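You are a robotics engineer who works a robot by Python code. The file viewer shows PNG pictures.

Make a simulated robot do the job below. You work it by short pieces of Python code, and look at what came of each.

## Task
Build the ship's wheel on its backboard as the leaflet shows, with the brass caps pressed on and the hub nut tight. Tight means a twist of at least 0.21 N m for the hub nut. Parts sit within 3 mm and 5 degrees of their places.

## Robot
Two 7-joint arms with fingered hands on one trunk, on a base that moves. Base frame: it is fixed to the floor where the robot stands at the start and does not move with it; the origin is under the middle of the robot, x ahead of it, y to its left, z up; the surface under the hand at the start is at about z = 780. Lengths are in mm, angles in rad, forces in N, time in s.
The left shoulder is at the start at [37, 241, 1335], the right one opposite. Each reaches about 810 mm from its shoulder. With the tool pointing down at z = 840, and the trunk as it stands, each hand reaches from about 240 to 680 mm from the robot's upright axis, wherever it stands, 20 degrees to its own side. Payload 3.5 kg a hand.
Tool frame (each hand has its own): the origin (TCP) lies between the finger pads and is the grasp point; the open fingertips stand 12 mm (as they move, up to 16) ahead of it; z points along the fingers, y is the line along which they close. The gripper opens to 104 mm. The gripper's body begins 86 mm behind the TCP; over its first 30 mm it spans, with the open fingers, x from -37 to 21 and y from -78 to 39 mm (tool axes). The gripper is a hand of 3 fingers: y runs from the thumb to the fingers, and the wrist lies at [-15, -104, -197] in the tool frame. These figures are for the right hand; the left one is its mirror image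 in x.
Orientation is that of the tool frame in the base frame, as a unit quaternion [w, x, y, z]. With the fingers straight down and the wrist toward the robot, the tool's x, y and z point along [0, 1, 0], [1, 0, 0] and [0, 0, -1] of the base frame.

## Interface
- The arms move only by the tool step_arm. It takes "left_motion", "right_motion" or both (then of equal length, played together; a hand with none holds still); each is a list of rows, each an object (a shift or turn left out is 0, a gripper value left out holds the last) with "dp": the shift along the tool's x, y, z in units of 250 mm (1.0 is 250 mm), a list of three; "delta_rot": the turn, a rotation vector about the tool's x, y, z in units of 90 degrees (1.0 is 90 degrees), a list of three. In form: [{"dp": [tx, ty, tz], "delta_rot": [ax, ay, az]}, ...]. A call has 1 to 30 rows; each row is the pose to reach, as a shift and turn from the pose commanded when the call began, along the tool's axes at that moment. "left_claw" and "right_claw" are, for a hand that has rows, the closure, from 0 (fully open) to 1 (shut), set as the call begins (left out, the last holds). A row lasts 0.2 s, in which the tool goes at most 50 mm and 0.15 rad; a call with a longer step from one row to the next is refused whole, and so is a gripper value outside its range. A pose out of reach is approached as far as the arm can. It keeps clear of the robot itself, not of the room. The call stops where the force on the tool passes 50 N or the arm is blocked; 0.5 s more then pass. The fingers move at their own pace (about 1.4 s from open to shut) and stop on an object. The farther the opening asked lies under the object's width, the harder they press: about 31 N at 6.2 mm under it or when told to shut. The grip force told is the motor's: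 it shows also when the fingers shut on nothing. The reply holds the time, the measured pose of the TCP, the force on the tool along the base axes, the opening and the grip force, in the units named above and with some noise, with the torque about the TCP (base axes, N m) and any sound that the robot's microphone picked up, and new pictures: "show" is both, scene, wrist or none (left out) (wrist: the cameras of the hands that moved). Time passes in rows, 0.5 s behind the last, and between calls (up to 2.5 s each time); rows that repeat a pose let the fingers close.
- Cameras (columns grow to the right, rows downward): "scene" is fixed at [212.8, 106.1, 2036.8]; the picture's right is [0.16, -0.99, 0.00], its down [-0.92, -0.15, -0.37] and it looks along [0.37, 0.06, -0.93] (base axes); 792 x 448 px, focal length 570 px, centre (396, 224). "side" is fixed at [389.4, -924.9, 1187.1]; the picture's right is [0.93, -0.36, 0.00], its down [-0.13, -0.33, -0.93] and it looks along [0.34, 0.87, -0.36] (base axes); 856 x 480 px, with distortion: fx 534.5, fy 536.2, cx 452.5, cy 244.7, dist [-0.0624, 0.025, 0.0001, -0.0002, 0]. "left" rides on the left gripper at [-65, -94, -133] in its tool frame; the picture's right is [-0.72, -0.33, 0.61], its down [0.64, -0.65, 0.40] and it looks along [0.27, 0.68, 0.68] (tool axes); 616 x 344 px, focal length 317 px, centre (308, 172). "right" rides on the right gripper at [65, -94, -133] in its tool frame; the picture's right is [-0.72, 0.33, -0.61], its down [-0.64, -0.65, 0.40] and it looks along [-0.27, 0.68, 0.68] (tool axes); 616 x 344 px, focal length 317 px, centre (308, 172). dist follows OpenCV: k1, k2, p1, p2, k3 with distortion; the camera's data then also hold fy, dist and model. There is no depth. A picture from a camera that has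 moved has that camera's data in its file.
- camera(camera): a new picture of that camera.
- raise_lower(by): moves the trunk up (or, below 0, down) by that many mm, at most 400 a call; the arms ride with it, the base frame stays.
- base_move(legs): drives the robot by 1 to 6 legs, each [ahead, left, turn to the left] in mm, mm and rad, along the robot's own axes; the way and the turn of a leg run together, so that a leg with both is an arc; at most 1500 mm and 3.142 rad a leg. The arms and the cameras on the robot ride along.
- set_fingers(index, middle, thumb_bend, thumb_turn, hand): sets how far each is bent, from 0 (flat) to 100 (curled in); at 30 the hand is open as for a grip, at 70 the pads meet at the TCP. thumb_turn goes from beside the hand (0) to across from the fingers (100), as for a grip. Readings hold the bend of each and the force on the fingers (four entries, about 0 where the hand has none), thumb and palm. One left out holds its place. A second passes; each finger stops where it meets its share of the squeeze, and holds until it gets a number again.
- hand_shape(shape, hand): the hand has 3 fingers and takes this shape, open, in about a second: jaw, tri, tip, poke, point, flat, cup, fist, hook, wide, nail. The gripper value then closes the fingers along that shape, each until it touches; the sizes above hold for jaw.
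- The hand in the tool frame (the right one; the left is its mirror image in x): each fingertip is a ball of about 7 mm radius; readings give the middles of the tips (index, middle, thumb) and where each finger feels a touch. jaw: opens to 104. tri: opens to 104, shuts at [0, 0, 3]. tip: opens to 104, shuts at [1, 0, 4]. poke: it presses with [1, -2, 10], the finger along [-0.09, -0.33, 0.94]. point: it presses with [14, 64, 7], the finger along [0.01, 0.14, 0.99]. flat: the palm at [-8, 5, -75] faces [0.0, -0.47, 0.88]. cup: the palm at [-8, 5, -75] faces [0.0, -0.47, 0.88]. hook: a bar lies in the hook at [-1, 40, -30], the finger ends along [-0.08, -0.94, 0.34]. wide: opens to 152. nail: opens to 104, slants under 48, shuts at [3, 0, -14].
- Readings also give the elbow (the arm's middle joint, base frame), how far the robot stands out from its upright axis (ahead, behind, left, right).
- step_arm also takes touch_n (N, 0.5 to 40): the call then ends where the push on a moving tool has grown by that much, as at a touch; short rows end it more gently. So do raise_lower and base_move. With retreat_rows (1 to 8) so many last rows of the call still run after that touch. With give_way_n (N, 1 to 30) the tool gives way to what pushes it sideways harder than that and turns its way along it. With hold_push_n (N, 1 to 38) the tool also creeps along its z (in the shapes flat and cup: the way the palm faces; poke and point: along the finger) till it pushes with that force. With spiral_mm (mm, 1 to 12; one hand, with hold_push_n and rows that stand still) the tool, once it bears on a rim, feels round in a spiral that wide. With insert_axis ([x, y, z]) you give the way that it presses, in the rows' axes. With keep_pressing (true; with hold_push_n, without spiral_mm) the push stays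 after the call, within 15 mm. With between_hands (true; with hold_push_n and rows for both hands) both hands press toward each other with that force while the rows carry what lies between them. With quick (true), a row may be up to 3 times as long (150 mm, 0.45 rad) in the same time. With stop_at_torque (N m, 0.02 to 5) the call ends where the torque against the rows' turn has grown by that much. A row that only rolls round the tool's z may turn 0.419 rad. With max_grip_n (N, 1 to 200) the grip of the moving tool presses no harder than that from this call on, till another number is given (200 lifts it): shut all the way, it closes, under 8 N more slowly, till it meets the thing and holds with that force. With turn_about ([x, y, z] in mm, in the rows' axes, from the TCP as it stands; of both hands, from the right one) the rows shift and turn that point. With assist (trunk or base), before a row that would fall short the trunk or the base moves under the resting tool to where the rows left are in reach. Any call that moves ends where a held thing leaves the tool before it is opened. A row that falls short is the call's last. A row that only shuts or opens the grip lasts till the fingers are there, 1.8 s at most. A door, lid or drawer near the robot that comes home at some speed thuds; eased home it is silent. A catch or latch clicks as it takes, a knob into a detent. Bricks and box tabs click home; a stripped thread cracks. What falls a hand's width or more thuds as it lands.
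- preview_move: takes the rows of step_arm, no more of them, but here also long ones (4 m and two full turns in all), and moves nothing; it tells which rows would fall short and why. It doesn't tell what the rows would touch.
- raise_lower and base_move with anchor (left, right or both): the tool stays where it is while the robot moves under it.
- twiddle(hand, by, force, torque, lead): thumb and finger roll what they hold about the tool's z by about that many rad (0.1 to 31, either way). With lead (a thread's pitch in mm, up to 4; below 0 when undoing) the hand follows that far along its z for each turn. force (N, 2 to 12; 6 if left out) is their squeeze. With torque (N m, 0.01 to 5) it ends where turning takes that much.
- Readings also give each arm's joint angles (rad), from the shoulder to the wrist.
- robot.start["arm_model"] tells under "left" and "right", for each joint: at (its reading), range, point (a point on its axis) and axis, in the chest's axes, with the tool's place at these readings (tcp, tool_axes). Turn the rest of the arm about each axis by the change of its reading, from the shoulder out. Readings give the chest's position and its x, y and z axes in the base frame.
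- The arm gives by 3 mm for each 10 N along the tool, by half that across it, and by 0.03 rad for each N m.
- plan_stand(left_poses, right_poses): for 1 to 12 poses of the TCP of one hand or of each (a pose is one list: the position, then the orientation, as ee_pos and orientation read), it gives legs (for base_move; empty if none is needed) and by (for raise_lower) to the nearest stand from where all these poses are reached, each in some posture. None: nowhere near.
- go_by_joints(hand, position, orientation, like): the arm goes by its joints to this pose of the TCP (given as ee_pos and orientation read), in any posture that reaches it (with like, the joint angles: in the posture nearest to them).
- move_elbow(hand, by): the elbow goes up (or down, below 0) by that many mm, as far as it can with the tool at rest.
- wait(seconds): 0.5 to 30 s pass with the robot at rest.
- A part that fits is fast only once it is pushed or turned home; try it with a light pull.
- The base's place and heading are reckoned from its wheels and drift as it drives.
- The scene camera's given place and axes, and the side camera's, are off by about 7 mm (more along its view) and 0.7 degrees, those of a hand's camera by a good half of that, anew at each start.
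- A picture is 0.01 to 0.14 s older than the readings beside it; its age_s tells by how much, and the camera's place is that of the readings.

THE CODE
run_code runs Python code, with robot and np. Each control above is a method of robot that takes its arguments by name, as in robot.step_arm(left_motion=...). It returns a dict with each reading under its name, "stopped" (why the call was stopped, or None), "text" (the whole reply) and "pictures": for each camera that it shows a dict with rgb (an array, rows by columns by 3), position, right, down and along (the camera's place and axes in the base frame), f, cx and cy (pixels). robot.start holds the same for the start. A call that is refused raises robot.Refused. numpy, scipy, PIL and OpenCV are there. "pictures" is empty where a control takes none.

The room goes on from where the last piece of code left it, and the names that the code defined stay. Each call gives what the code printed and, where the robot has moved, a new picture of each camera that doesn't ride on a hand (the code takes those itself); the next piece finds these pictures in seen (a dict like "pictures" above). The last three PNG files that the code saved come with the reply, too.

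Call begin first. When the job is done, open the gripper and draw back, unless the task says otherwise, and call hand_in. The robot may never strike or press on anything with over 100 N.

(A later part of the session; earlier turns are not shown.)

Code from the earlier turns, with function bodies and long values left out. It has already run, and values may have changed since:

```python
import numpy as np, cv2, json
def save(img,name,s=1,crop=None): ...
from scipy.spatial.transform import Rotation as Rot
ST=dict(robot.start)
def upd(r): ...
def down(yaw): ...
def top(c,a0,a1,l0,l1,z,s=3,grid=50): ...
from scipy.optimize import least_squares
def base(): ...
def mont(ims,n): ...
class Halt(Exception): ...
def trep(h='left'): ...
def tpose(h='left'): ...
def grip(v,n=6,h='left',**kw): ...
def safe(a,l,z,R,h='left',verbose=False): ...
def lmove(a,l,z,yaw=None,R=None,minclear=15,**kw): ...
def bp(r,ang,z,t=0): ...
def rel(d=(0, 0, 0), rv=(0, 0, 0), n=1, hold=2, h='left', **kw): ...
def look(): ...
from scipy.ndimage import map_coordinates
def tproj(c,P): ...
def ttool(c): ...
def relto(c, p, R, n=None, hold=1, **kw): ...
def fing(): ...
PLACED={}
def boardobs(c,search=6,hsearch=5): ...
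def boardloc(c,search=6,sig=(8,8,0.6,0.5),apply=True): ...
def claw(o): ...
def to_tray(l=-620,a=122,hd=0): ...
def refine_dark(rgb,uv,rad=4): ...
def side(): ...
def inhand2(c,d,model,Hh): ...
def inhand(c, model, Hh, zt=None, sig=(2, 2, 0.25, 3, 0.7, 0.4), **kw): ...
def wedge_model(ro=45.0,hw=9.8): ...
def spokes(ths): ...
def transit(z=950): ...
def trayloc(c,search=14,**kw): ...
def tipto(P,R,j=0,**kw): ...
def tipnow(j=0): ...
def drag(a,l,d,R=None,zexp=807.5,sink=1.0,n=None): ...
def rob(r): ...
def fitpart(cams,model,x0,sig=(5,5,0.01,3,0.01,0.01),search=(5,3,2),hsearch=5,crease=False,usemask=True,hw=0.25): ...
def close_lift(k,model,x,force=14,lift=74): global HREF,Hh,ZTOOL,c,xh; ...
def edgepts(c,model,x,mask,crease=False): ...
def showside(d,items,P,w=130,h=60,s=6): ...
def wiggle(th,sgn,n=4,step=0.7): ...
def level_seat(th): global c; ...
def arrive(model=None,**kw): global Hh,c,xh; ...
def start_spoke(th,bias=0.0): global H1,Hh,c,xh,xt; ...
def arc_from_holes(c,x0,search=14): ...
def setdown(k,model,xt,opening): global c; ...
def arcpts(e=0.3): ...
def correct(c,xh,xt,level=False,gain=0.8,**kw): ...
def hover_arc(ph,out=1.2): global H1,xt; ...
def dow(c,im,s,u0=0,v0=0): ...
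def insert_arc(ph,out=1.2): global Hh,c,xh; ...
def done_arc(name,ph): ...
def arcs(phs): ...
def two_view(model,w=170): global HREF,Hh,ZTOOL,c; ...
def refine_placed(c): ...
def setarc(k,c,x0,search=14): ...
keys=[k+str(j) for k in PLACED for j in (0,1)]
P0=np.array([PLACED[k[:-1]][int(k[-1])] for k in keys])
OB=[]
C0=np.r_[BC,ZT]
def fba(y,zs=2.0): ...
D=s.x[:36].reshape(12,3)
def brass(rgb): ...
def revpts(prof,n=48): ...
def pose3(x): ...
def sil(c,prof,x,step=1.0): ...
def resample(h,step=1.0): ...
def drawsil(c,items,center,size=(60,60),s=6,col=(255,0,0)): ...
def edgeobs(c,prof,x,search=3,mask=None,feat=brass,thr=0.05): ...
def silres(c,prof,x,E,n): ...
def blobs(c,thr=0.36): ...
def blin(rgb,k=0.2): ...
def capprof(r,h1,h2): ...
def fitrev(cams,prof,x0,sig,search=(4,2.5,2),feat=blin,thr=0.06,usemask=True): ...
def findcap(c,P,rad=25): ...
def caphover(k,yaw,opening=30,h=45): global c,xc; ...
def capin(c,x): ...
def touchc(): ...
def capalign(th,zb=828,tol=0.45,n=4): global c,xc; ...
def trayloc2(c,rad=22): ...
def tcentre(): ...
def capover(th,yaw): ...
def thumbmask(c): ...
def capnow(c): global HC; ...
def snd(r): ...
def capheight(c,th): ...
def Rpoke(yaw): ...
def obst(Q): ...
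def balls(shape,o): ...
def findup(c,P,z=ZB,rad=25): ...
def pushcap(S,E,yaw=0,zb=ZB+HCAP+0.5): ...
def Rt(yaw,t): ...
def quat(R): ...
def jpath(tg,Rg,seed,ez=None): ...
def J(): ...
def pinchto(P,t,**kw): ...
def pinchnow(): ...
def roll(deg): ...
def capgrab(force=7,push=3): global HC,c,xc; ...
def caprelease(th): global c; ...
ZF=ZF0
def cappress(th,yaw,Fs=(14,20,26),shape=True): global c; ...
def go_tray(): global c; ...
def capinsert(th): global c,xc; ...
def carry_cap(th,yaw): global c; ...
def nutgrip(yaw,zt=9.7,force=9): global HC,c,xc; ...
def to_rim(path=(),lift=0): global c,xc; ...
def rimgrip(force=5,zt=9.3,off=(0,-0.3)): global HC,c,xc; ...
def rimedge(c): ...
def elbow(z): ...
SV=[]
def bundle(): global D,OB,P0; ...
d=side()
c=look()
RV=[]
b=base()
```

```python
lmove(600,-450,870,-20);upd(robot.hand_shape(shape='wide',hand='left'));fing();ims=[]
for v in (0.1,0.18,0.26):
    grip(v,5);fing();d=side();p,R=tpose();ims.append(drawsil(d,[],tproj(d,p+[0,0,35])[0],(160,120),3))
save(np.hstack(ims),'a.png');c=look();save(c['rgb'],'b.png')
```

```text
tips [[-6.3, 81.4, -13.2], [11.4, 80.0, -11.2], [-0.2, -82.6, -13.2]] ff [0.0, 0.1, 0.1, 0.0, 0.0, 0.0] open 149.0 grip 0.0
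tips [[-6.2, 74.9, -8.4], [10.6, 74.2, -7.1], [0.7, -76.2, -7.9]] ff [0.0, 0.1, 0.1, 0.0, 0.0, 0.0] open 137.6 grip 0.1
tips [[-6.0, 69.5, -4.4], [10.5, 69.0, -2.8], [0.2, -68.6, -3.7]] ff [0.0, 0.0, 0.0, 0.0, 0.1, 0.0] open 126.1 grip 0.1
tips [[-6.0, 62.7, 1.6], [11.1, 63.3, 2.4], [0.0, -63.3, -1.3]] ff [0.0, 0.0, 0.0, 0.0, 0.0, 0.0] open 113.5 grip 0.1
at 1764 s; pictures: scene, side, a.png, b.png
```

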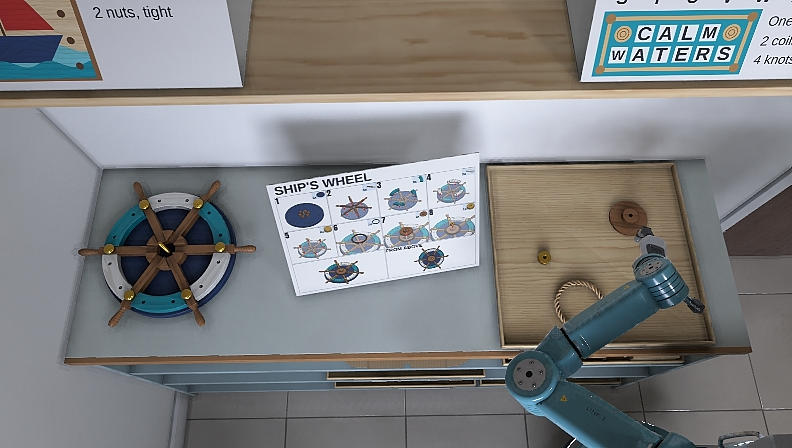

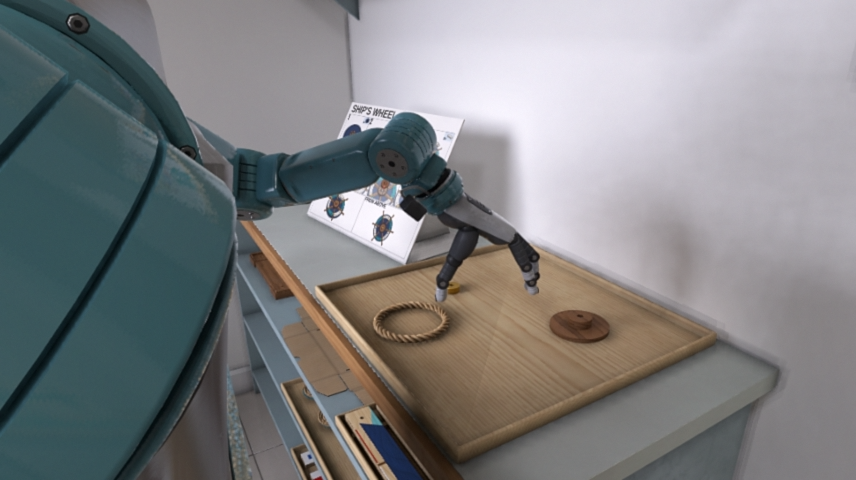

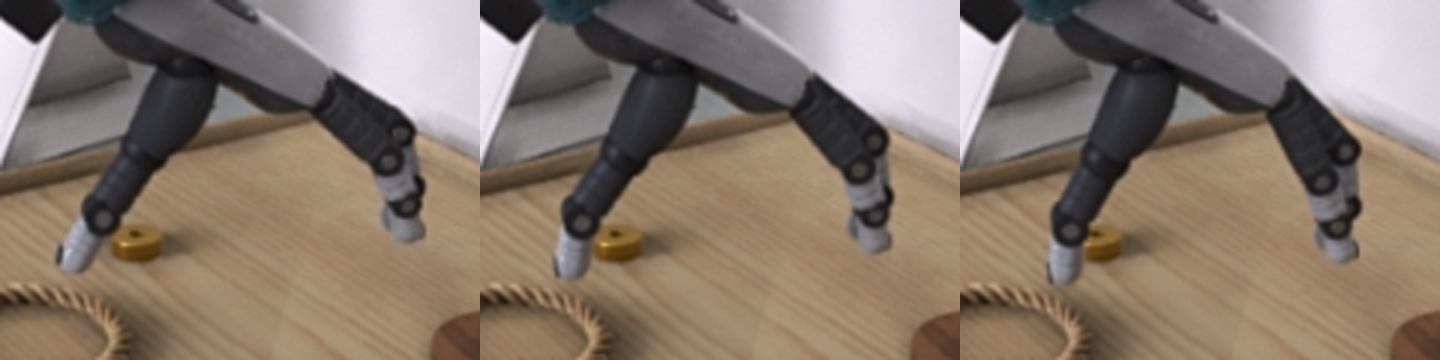

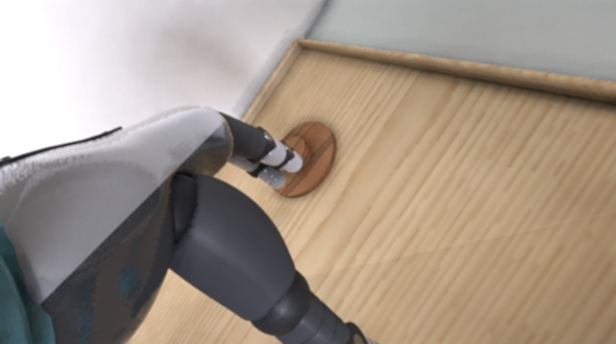

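```python
RG=np.array([538.3,-342.8]);print(safe(RG[0],RG[1],795,down(0)))
Rr=down(0)@Rot.from_euler('x',0.9,degrees=True).as_matrix();print((Rr@[0,63,0])[2])
if (Rr@[0,63,0])[2]<0: Rr=down(0)@Rot.from_euler('x',-0.9,degrees=True).as_matrix()
grip(0.18,4);p=np.r_[RG,ZF+9.0]-Rr@[2.3,-0.3,0]
lmove(p[0],p[1],860,R=Rr);lmove(p[0],p[1],825,R=Rr,hold=2);c=look();J();fing()
def ringview(c,C,z,s=4,h=75):
    im=top(c,C[0]-h,C[0]+h,C[1]-h,C[1]+h,z,s,0)
    for r in (46.8,57.3):
        for t in np.arange(0,360,5): cv2.circle(im,(int((h+r*np.cos(np.radians(t)))*s),int((h+r*np.sin(np.radians(t)))*s)),1,(0,255,255),-1)
    return im
save(ringview(c,RG,ZF+5.2),'a.png');print(ttool(c)[0]-p)
```

```text
(True, 'table', 63, array([ 0.55,  1.08, -0.81,  2.24,  0.44, -1.21,  1.05]))
-0.9895609906447026
[ 0.58  1.09 -0.76  2.3   0.5  -1.28  1.04] [ 253. -114. 1016.]
tips [[-6.5, 69.3, -2.9], [11.8, 69.0, -2.1], [-0.2, -68.4, -3.2]] ff [0.0, 0.1, 0.1, 0.0, 0.0, 0.0] open 123.8 grip 0.1
[-0.11 -0.84 29.98]
at 1767 s; pictures: scene, side, a.png
```

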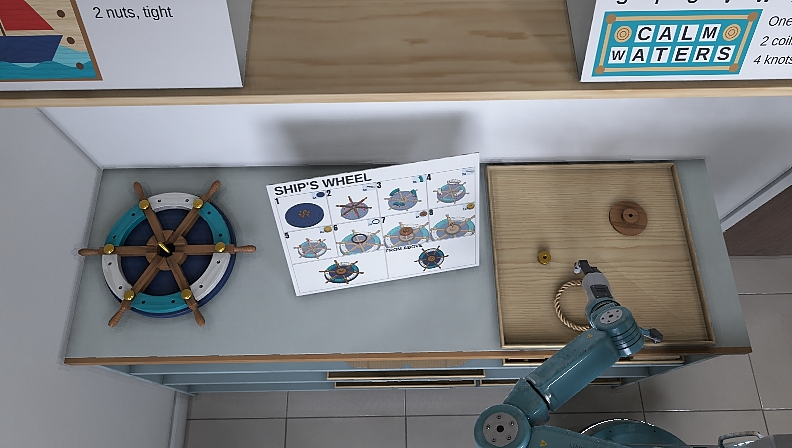

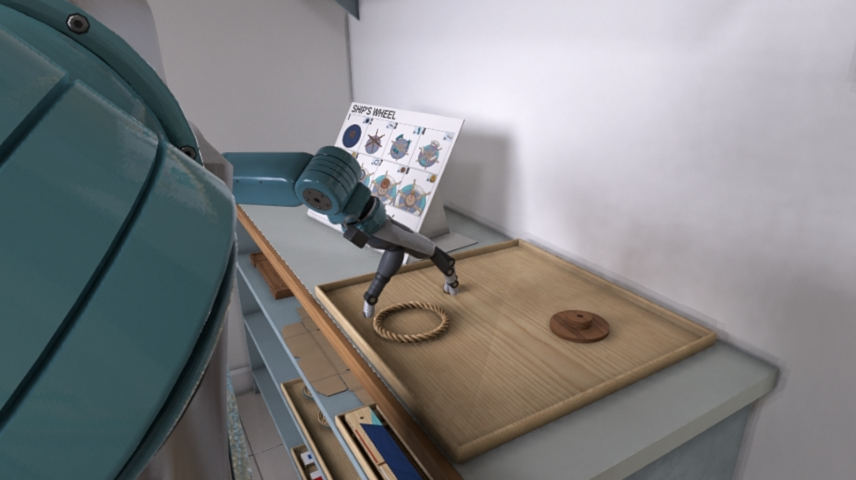

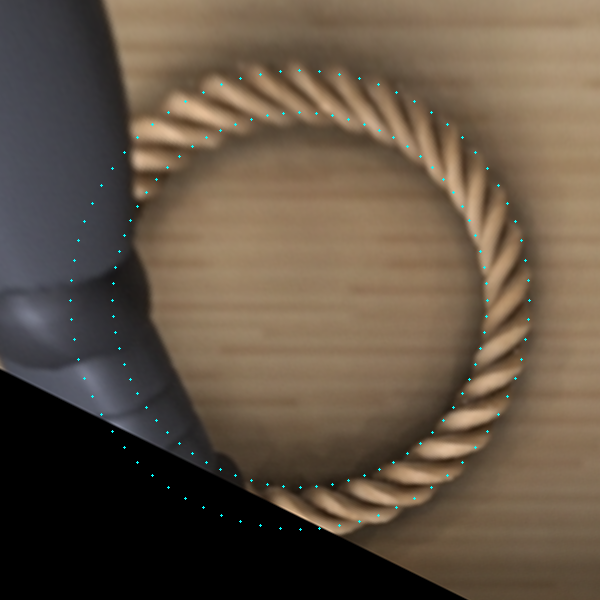

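```python
r=rel((0,0.6,-30),n=8,hold=1,touch_n=2.5);print(bool(r['stopped']));trep();fing()
grip(1.0,8,max_grip_n=5);trep();fing();print(ST['left_touch']);c0=look();p0,R0=ttool(c0)
rel((0,0,7),n=3,hold=2);fing();c=look();d=side();p1,R1=ttool(c);print(p0,p1)
upd(robot.wait(seconds=6));fing();print(ST['left_touch']);c2=look();d2=side();p2,_=ttool(c2)
save(np.hstack([ringview(c0,RG,ZF+5.2,3),ringview(c,RG+(p1-p0)[:2],ZF+5.2+(p1-p0)[2],3),ringview(c2,RG+(p2-p0)[:2],ZF+5.2+(p2-p0)[2],3)]),'a.png')
save(np.hstack([drawsil(k,[],tproj(k,np.r_[RG,800])[0],(120,70),6) for k in (d,d2)]),'b.png')
```

```text
False
p [ 539.92 -345.73  794.6 ] yaw 0.0 z [ 0.01 -0.   -1.  ] F [-0.26 -0.25  0.7 ] T [-0.02  0.    0.03] open 123.8 grip 0.2 elb [ 250. -120. 1001.]
tips [[-6.5, 69.3, -2.9], [11.8, 69.0, -2.1], [-0.2, -68.4, -3.2]] ff [0.0, 0.1, 0.0, 0.1, 0.0, 0.0] open 123.8 grip 0.2
p [ 539.87 -346.43  796.  ] yaw 0.1 z [ 0.02 -0.01 -1.  ] F [0.16 0.27 3.9 ] T [ 0.01 -0.16 -0.04] open 114.2 grip 5.0 elb [ 250. -120. 1001.]
tips [[-5.5, 60.7, 2.0], [11.4, 60.9, 3.4], [0.1, -66.1, -1.9]] ff [2.5, 2.9, 0.0, 0.1, 3.8, 0.0] open 114.2 grip 5.0
[[-5.4, 55.0, -0.7], [10.1, 58.9, 8.2], [-0.3, -59.3, -2.4]]
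tips [[-5.5, 60.7, 2.0], [11.4, 60.9, 3.4], [-0.3, -66.0, -2.5]] ff [2.1, 2.0, 0.1, 0.1, 4.3, 0.0] open 114.2 grip 5.3
[ 539.27 -346.52  795.84] [ 538.36 -346.38  800.43]
tips [[-5.8, 60.5, 2.4], [11.4, 58.4, 4.0], [0.4, -66.2, -3.2]] ff [2.5, 1.9, 0.0, 0.0, 4.5, 0.0] open 113.4 grip 4.6
[[-5.0, 55.0, -0.1], [9.7, 54.3, 4.2], [1.2, -60.6, -3.3]]
at 1779 s; pictures: scene, side, a.png, b.png
```

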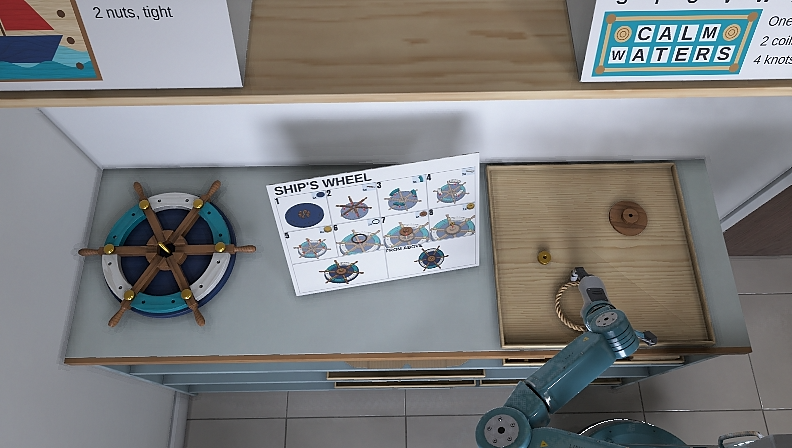

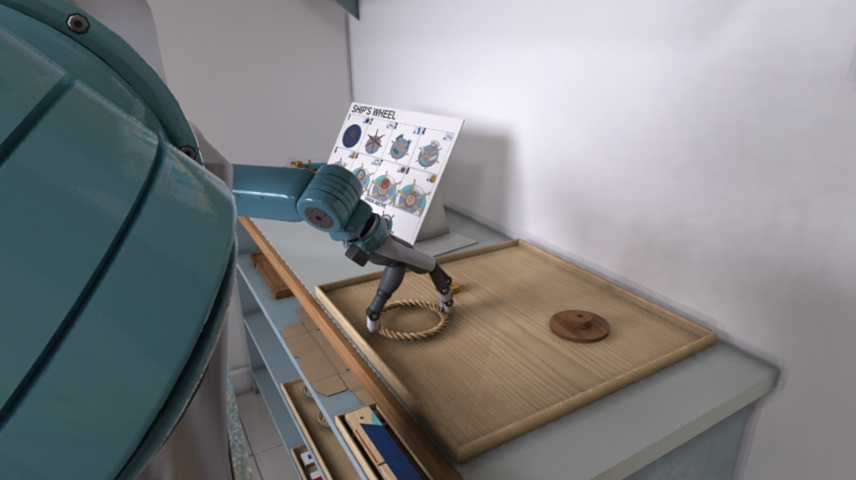

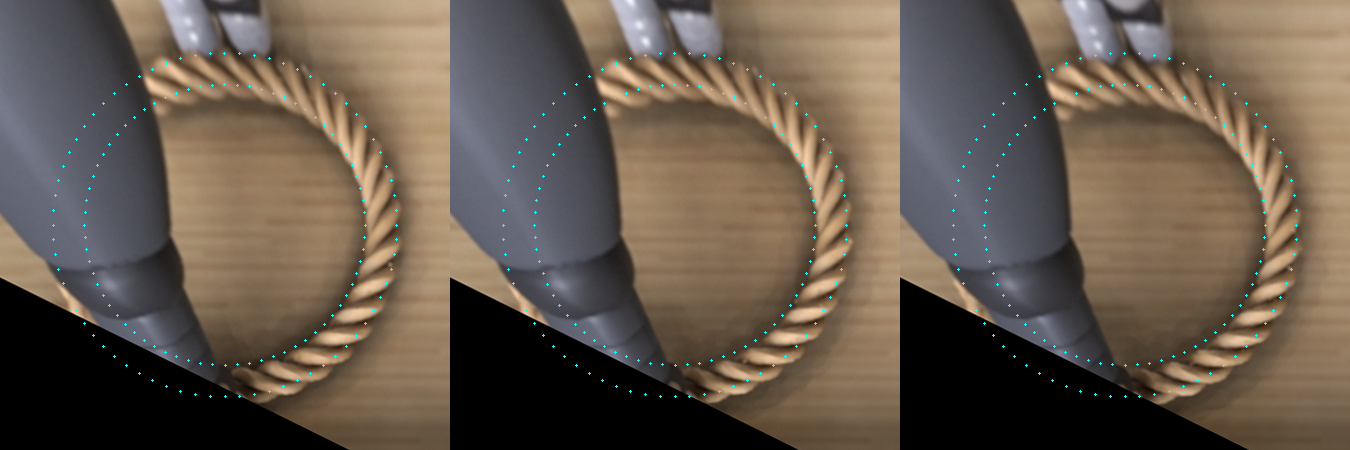

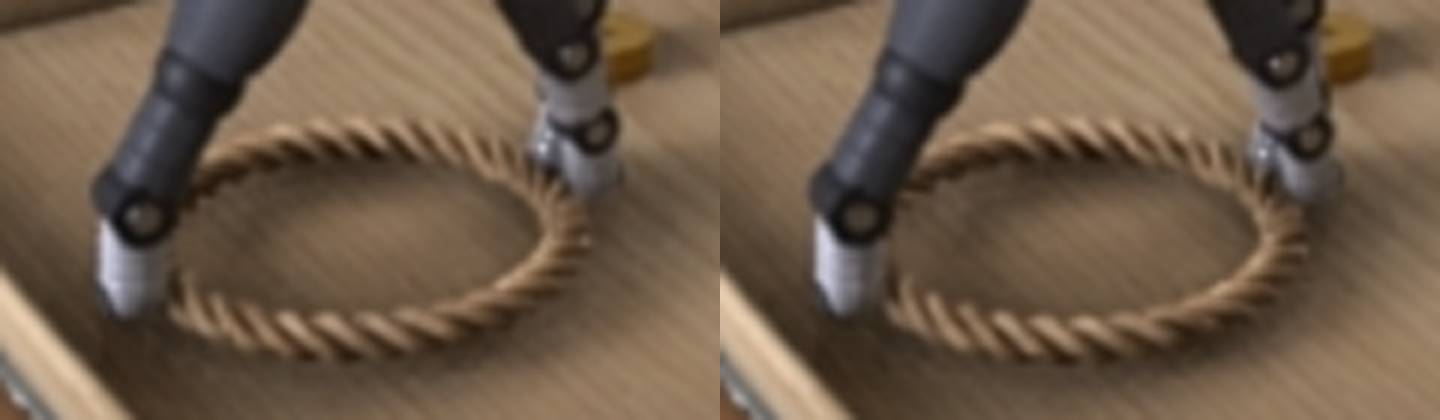

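```python
r=rel((0,0,-6),n=5,hold=0,touch_n=2.5);grip(0.17,5);rel((0,0,15),n=2,hold=2);c=look()
Rr=down(0)@Rot.from_euler('x',-2.5,degrees=True).as_matrix()
RG2=RG+[-1.8,0];save(ringview(c,RG2,ZF+5.2),'b.png')
p=np.r_[RG2,ZF+8.0]-Rr@[2.3,-1.5,0];relto(c,p+[0,0,8],Rr,hold=2);c=look();relto(c,p,Rr,n=3,hold=2,touch_n=2.5);trep();fing()
grip(1.0,8,max_grip_n=5);trep();fing();print(ST['left_touch']);c0=look();p0,R0=ttool(c0)
rel((0,0,8),n=3,hold=2);fing();c=look();d=side();p1,R1=ttool(c);print(p0,p1,ST['left_touch'])
upd(robot.wait(seconds=8));fing();print(ST['left_touch']);c2=look();d2=side();p2,_=ttool(c2)
save(np.hstack([ringview(c0,RG2,ZF+5.2,3),ringview(c,RG2+(p1-p0)[:2],ZF+5.2+(p1-p0)[2],3),ringview(c2,RG2+(p2-p0)[:2],ZF+5.2+(p2-p0)[2],3)]),'a.png')
save(np.hstack([drawsil(k,[],tproj(k,np.r_[RG,800])[0],(120,70),6) for k in (d,d2)]),'c.png')
```

```text
p [ 538.47 -343.05  792.6 ] yaw 0.1 z [ 0.04  0.01 -1.  ] F [ 0.64 -0.35  0.2 ] T [-0.01 -0.02  0.01] open 120.9 grip 0.0 elb [ 246. -118. 1004.]
tips [[-6.1, 69.8, -1.7], [11.1, 70.4, -2.9], [0.1, -70.1, -4.7]] ff [0.0, 0.0, 0.1, 0.0, 0.0, 0.1] open 120.9 grip 0.0
p [ 537.7  -344.21  793.8 ] yaw 0.0 z [ 0.05  0.   -1.  ] F [-1.63  0.06  4.1 ] T [ 0.06 -0.17  0.  ] open 118.0 grip 4.9 elb [ 242. -116. 1002.]
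tips [[-6.3, 59.2, 2.5], [11.3, 55.4, 3.5], [-1.3, -69.4, -4.9]] ff [4.1, 7.4, 0.1, 0.0, 8.0, 0.1] open 118.0 grip 4.9
[[-4.9, 51.7, -0.8], [9.3, 54.8, 8.2], [-0.2, -62.9, -5.9]]
tips [[-5.3, 57.4, 2.7], [11.0, 55.3, 2.5], [0.4, -69.5, -5.0]] ff [4.3, 3.0, 0.0, 0.0, 7.1, 0.1] open 118.9 grip 4.9
[ 537.66 -344.6   794.46] [ 538.17 -344.29  801.55] [[-5.1, 51.8, -1.8], [10.3, 50.0, 3.3], [0.9, -64.1, -7.0]]
tips [[-6.1, 58.1, 2.9], [10.9, 54.8, 4.2], [-0.2, -69.1, -4.7]] ff [5.8, 2.9, 0.1, 0.0, 8.6, 0.1] open 116.1 grip 4.9
[[-4.7, 51.2, -0.7], [10.7, 49.7, 3.6], [-0.4, -62.4, -7.1]]
at 1796 s; pictures: scene, side, b.png, a.png, c.png
```

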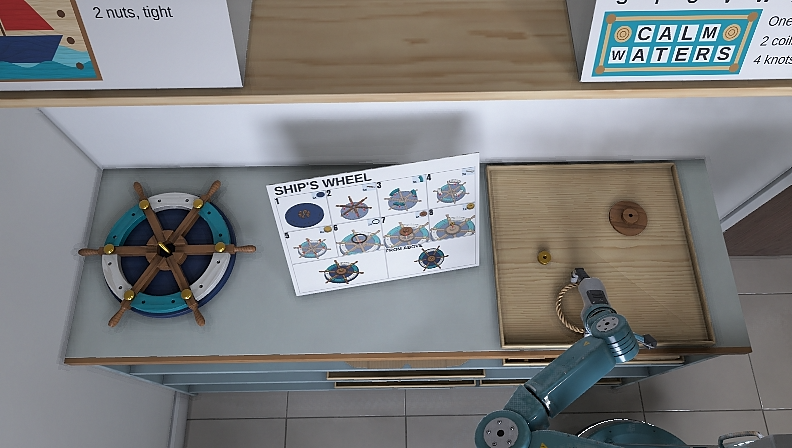

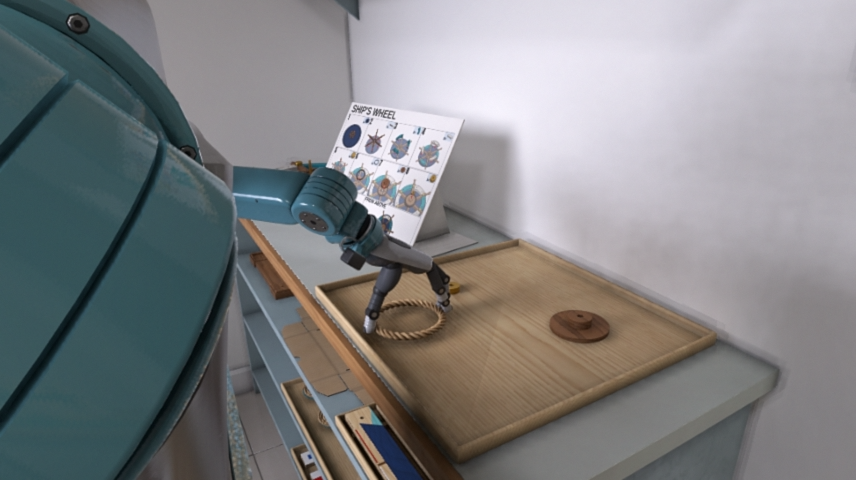

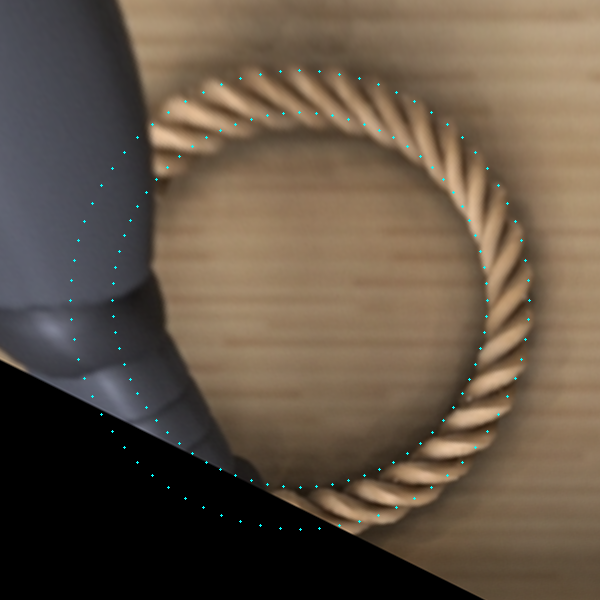

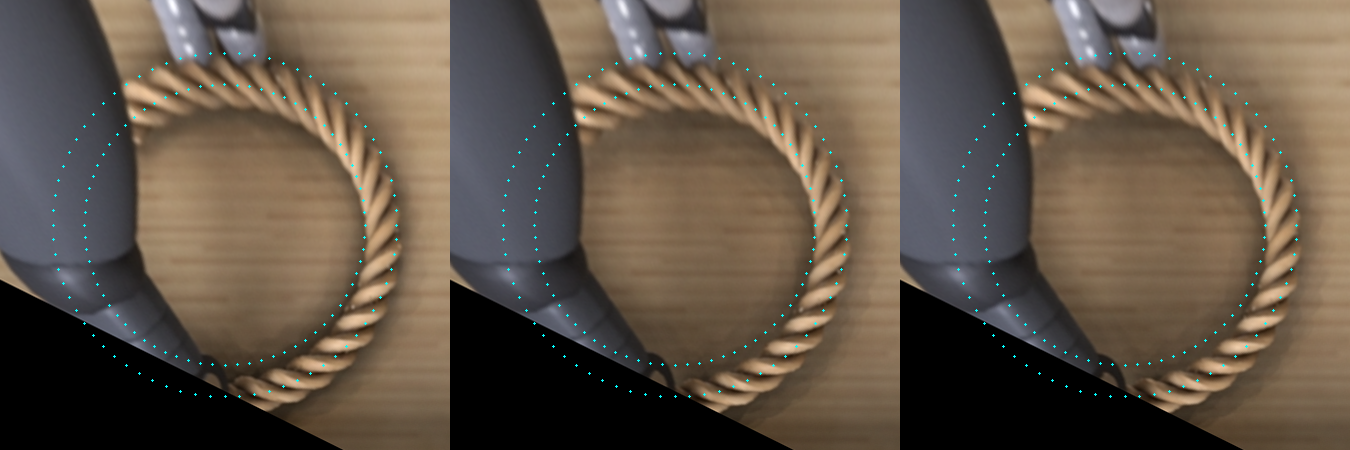

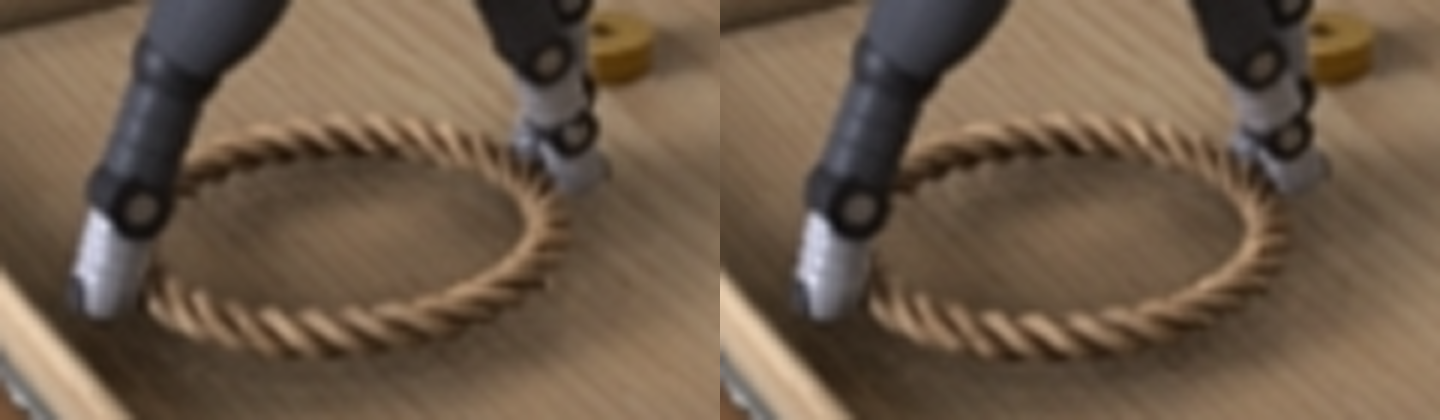

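```python
r=rel((0,0,-9),n=6,hold=0,touch_n=2.5);grip(0.15,5);rel((0,0,15),n=2,hold=2);c=look()
def ringfit(c,C,z):
    # bright rope against its dark shadow/background: fit the centre of the visible right half by radial profiles
    s=3;h=75;im=top(c,C[0]-h,C[0]+h,C[1]-h,C[1]+h,z,s,0).astype(np.float32).mean(2)
    e=np.abs(cv2.GaussianBlur(im,(0,0),1.2)-cv2.GaussianBlur(im,(0,0),4));e=cv2.GaussianBlur(e,(0,0),3)
    ok=cv2.erode((im>3).astype(np.uint8),np.ones((25,25)));A=[];rr=np.arange(40,65,0.5)
    for t in np.radians(np.arange(-100,75,4)):
        x=(h+rr*np.cos(t))*s;y=(h+rr*np.sin(t))*s
        if not ok[y.astype(int),x.astype(int)].all(): continue
        v=map_coordinates(e,[y,x],order=1);w=np.maximum(v-0.5*v.max(),0);A.append((t,(w*rr).sum()/w.sum()))
    A=np.array(A);f=lambda y:A[:,1]-(y[2]+y[0]*np.cos(A[:,0])+y[1]*np.sin(A[:,0]))
    y=least_squares(f,[0,0,52],loss='soft_l1',f_scale=0.5).x;return np.array([C[0]-y[1],C[1]-y[0]]),y[2],len(A)
print([ringfit(k,RG,ZF+6) for k in RV]);RG2,rr,n=ringfit(c,RG2-[4,0],ZF+6);print(RG2,rr,n);save(ringview(c,RG2,ZF+6),'b.png')
Rr=down(0)@Rot.from_euler('x',-1.5,degrees=True).as_matrix()
p=np.r_[RG2,ZF+8.0]-Rr@[2.3,1.8,0];print(p)
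```

```text
[(array([ 535.65, -341.36]), np.float64(53.13803486687897), 44), (array([ 536.02, -341.98]), np.float64(52.89709048376367), 44)]
[ 528.9  -339.77] 53.05166695059909 42
[ 527.1  -342.07  793.55]
at 1802 s; pictures: scene, side, b.png
```

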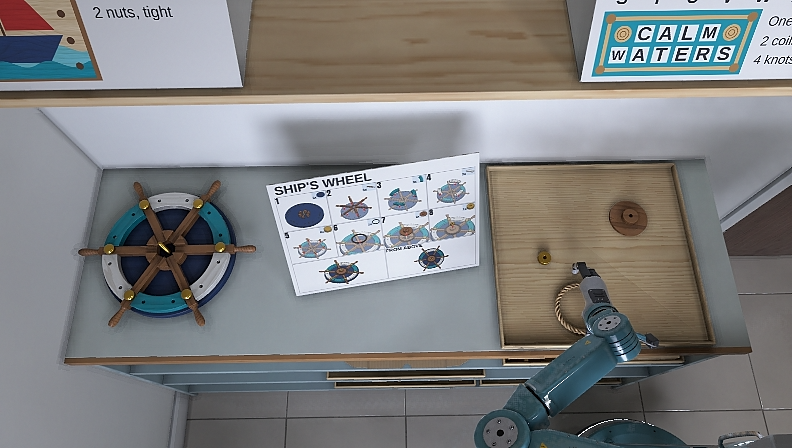

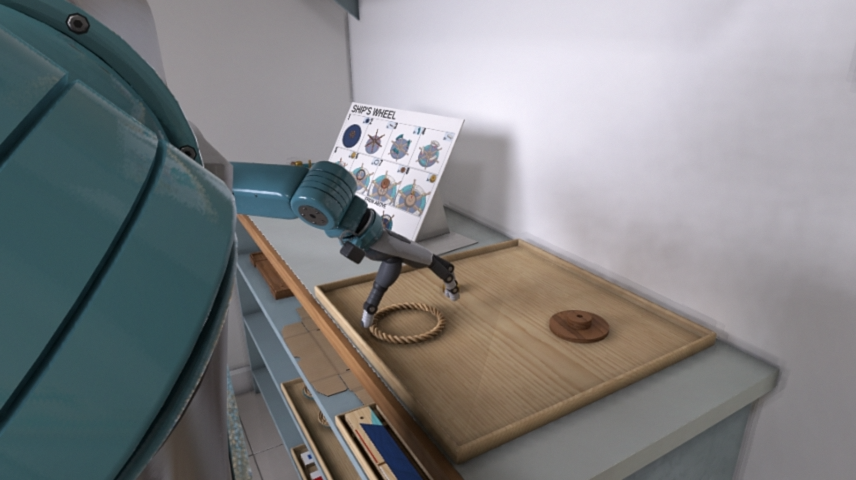

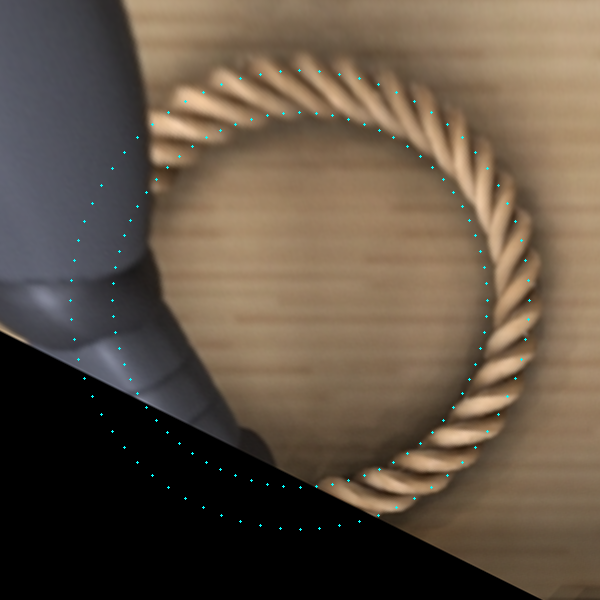

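```python
import inspect
print(tpose()); print(base()); print(J())
```

```text
(array([ 538.4 , -343.85,  810.  ]), array([[-0.  ,  1.  ,  0.04],
       [ 1.  ,  0.  ,  0.  ],
       [ 0.  ,  0.04, -1.  ]]))
[  93.38 -613.61   -0.21]
[ 0.52  1.09 -0.76  2.29  0.4  -1.23  1.06] [ 243. -114. 1009.]
None
at 1802 s; pictures: none, as the robot has not moved
```

```python
c=look(); print(ttool(c)); fing()
im=ringview(c,(532,-342.3),ZF+6,4,80); save(im,'a.png'); save(c,'b.png',2)
s_=side(); print(type(s_))
```

```text
(array([ 538.07, -344.2 ,  809.8 ]), array([[-0.  ,  1.  ,  0.04],
       [ 1.  ,  0.  ,  0.  ],
       [ 0.  ,  0.04, -1.  ]]))
tips [[-6.1, 71.1, -4.9], [10.9, 72.3, -4.3], [0.0, -71.2, -6.3]] ff [0.1, 0.0, 0.1, 0.0, 0.1, 0.0] open 129.6 grip 0.1
<class 'dict'>
at 1802 s; pictures: a.png, b.png
```

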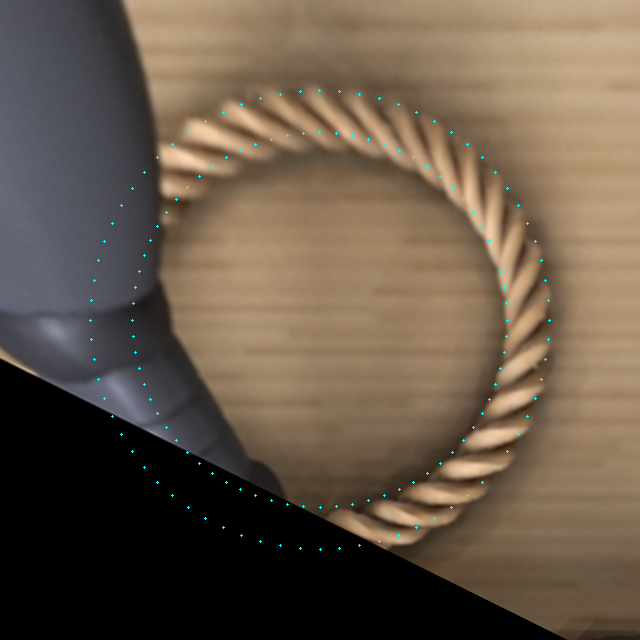

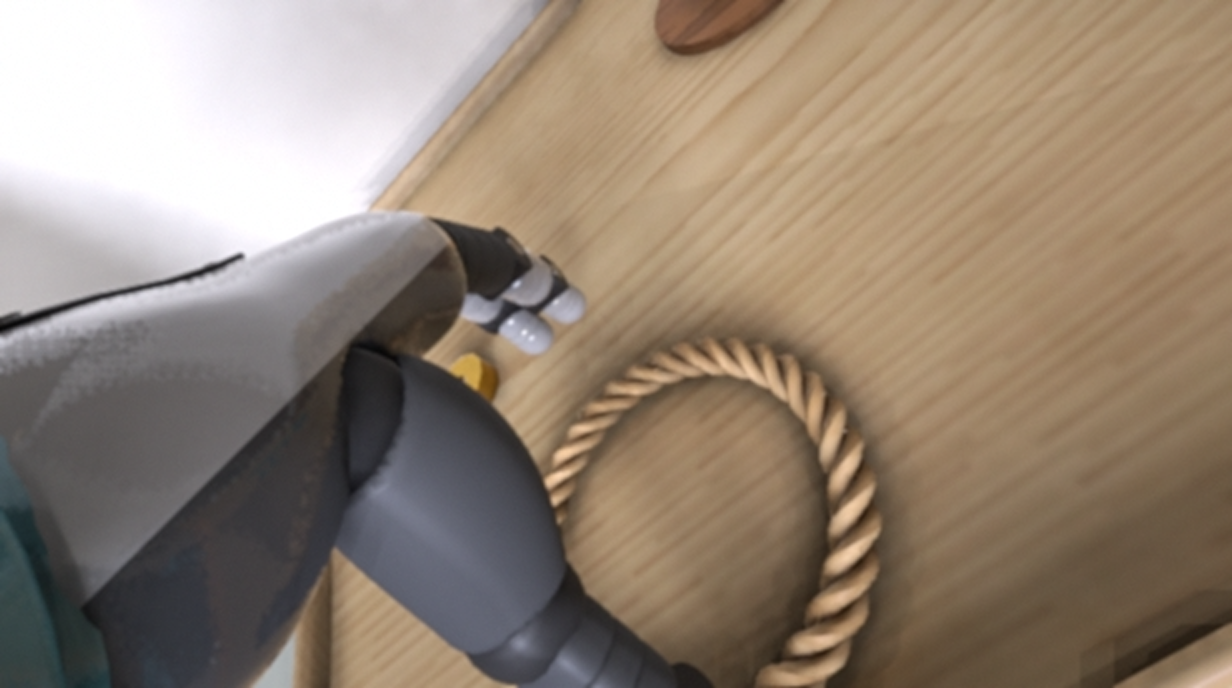

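```python
RC=np.array([531.7,-342.3,ZF+8])
Rr=down(0)@Rot.from_euler('x',-1.5,degrees=True).as_matrix()
p=RC-Rr@np.array([2.3,1.5,0]);print(p)
grip(0.18,3); fing()
c=look(); relto(c,p+[0,0,12],Rr,hold=2)
c=look(); print(ttool(c)[0]); 
r=relto(c,p,Rr,n=4,hold=1,touch_n=3); print(r['stopped']); trep(); fing()
c=look(); print(ttool(c)[0]); save(c,'b.png',2); save(ringview(c,RC,ZF+6,4,80),'a.png')
```

```text
[ 530.2  -344.6   793.56]
tips [[-6.9, 68.7, -3.0], [11.4, 70.2, -3.2], [-0.2, -70.4, -4.3]] ff [0.0, 0.0, 0.0, 0.0, 0.0, 0.0] open 124.6 grip 0.0
[ 530.24 -345.25  805.76]
None
p [ 531.38 -343.61  792.7 ] yaw -0.5 z [ 0.03  0.   -1.  ] F [-0.97 -0.19 -0.4 ] T [0.03 0.03 0.02] open 125.2 grip 0.0 elb [ 242. -115. 1004.]
tips [[-6.9, 68.7, -3.0], [11.4, 70.2, -3.2], [-0.2, -70.4, -4.3]] ff [0.0, 0.0, 0.0, 0.0, 0.1, 0.0] open 125.2 grip 0.0
[ 530.94 -344.11  793.37]
at 1805 s; pictures: scene, side, b.png, a.png
```

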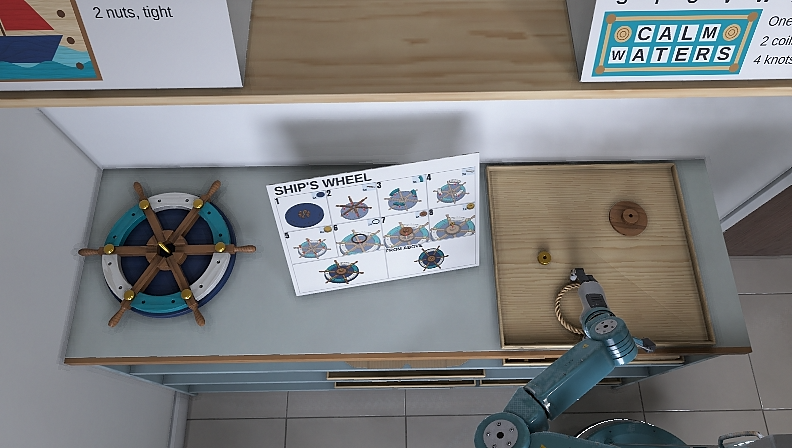

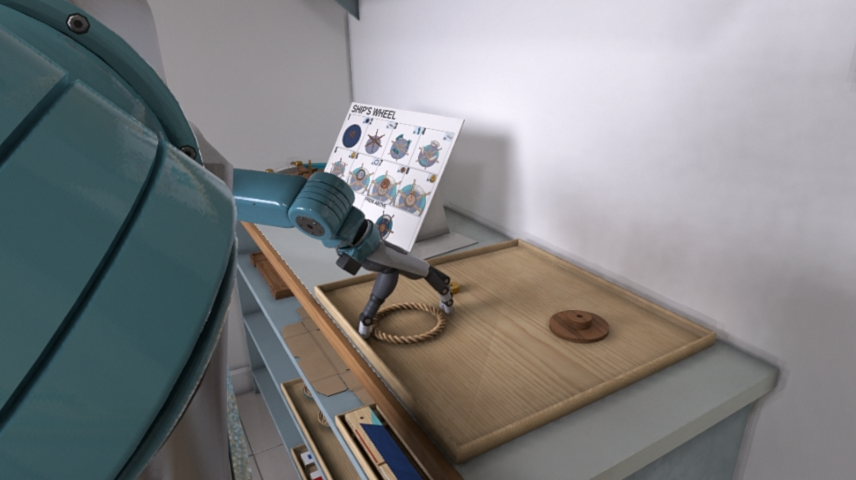

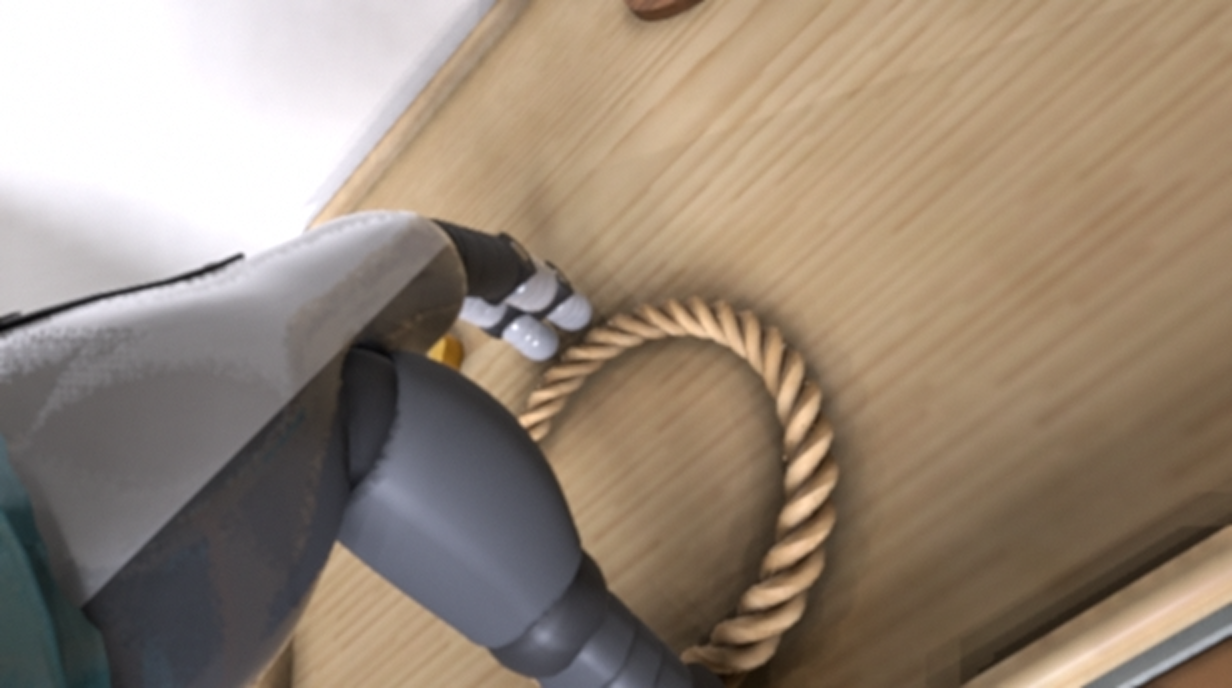

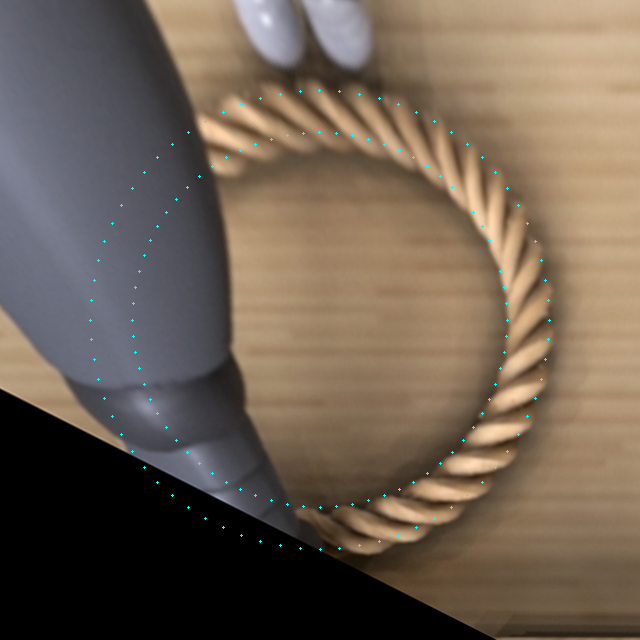

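```python
r=grip(1.0,8,max_grip_n=5); fing(); trep(); print(r['text'][-900:])
c=look(); save(c,'b.png',2)
s_=side(); save(s_,'a.png',6,crop=(340,270,480,360))
```

```text
tips [[-5.7, 61.3, 0.9], [10.6, 60.7, 3.1], [-0.4, -65.0, -1.7]] ff [1.9, 4.3, 0.1, 0.0, 3.5, 0.0] open 116.4 grip 5.1
p [ 531.25 -345.12  794.  ] yaw -0.5 z [ 0.03  0.   -1.  ] F [0.16 0.27 3.8 ] T [ 0.03 -0.21 -0.02] open 116.4 grip 5.1 elb [ 242. -115. 1004.]
.063]
left_elbow: [215.5, -76.4, 1004.1]
right_ee_pos: [334.3, -875.5, 462.0]
right_orientation: [-0.029, 0.584, 0.799, -0.139]
right_wrist_force: [0.4, -0.5, -0.2]
right_mean force: [0.07, -0.18, 0.09]
right_torque: [0.01, 0.02, 0.01]
right_opening: 31.0
right_gripper_force: 0.0
right_shape: jaw
right_bend: [58.0, 58.0, 58.0, 100.0]
right_finger forces: [0.1, 0.0, 0.0, 0.0, 0.0, 0.1]
right_fingertips: [[6.1, 21.9, 4.4], [-10.5, 21.6, 4.0], [0.1, -24.8, 2.7]]
right_joint angles: [-0.613, 0.159, 0.009, 1.435, -0.005, -0.257, 0.014]
right_elbow: [138.2, -902.0, 918.1]
left joints allow a turn about the tool's z of: [4.014, -0.873]
trunk travel left (down, up): [-247.0, 507.0]
robot x, y, heading: [179.3, -595.7, 0.217]
stands out: [514.0, 240.0, 572.0, 346.0]
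chest position: [239.9, -582.0, 1151.4]
chest axes: [[0.9603, 0.2184, -0.1737], [-0.2218, 0.9751, 0.0001], [0.1694, 0.0384, 0.9848]]
at 1807 s; pictures: scene, side, b.png, a.png
```

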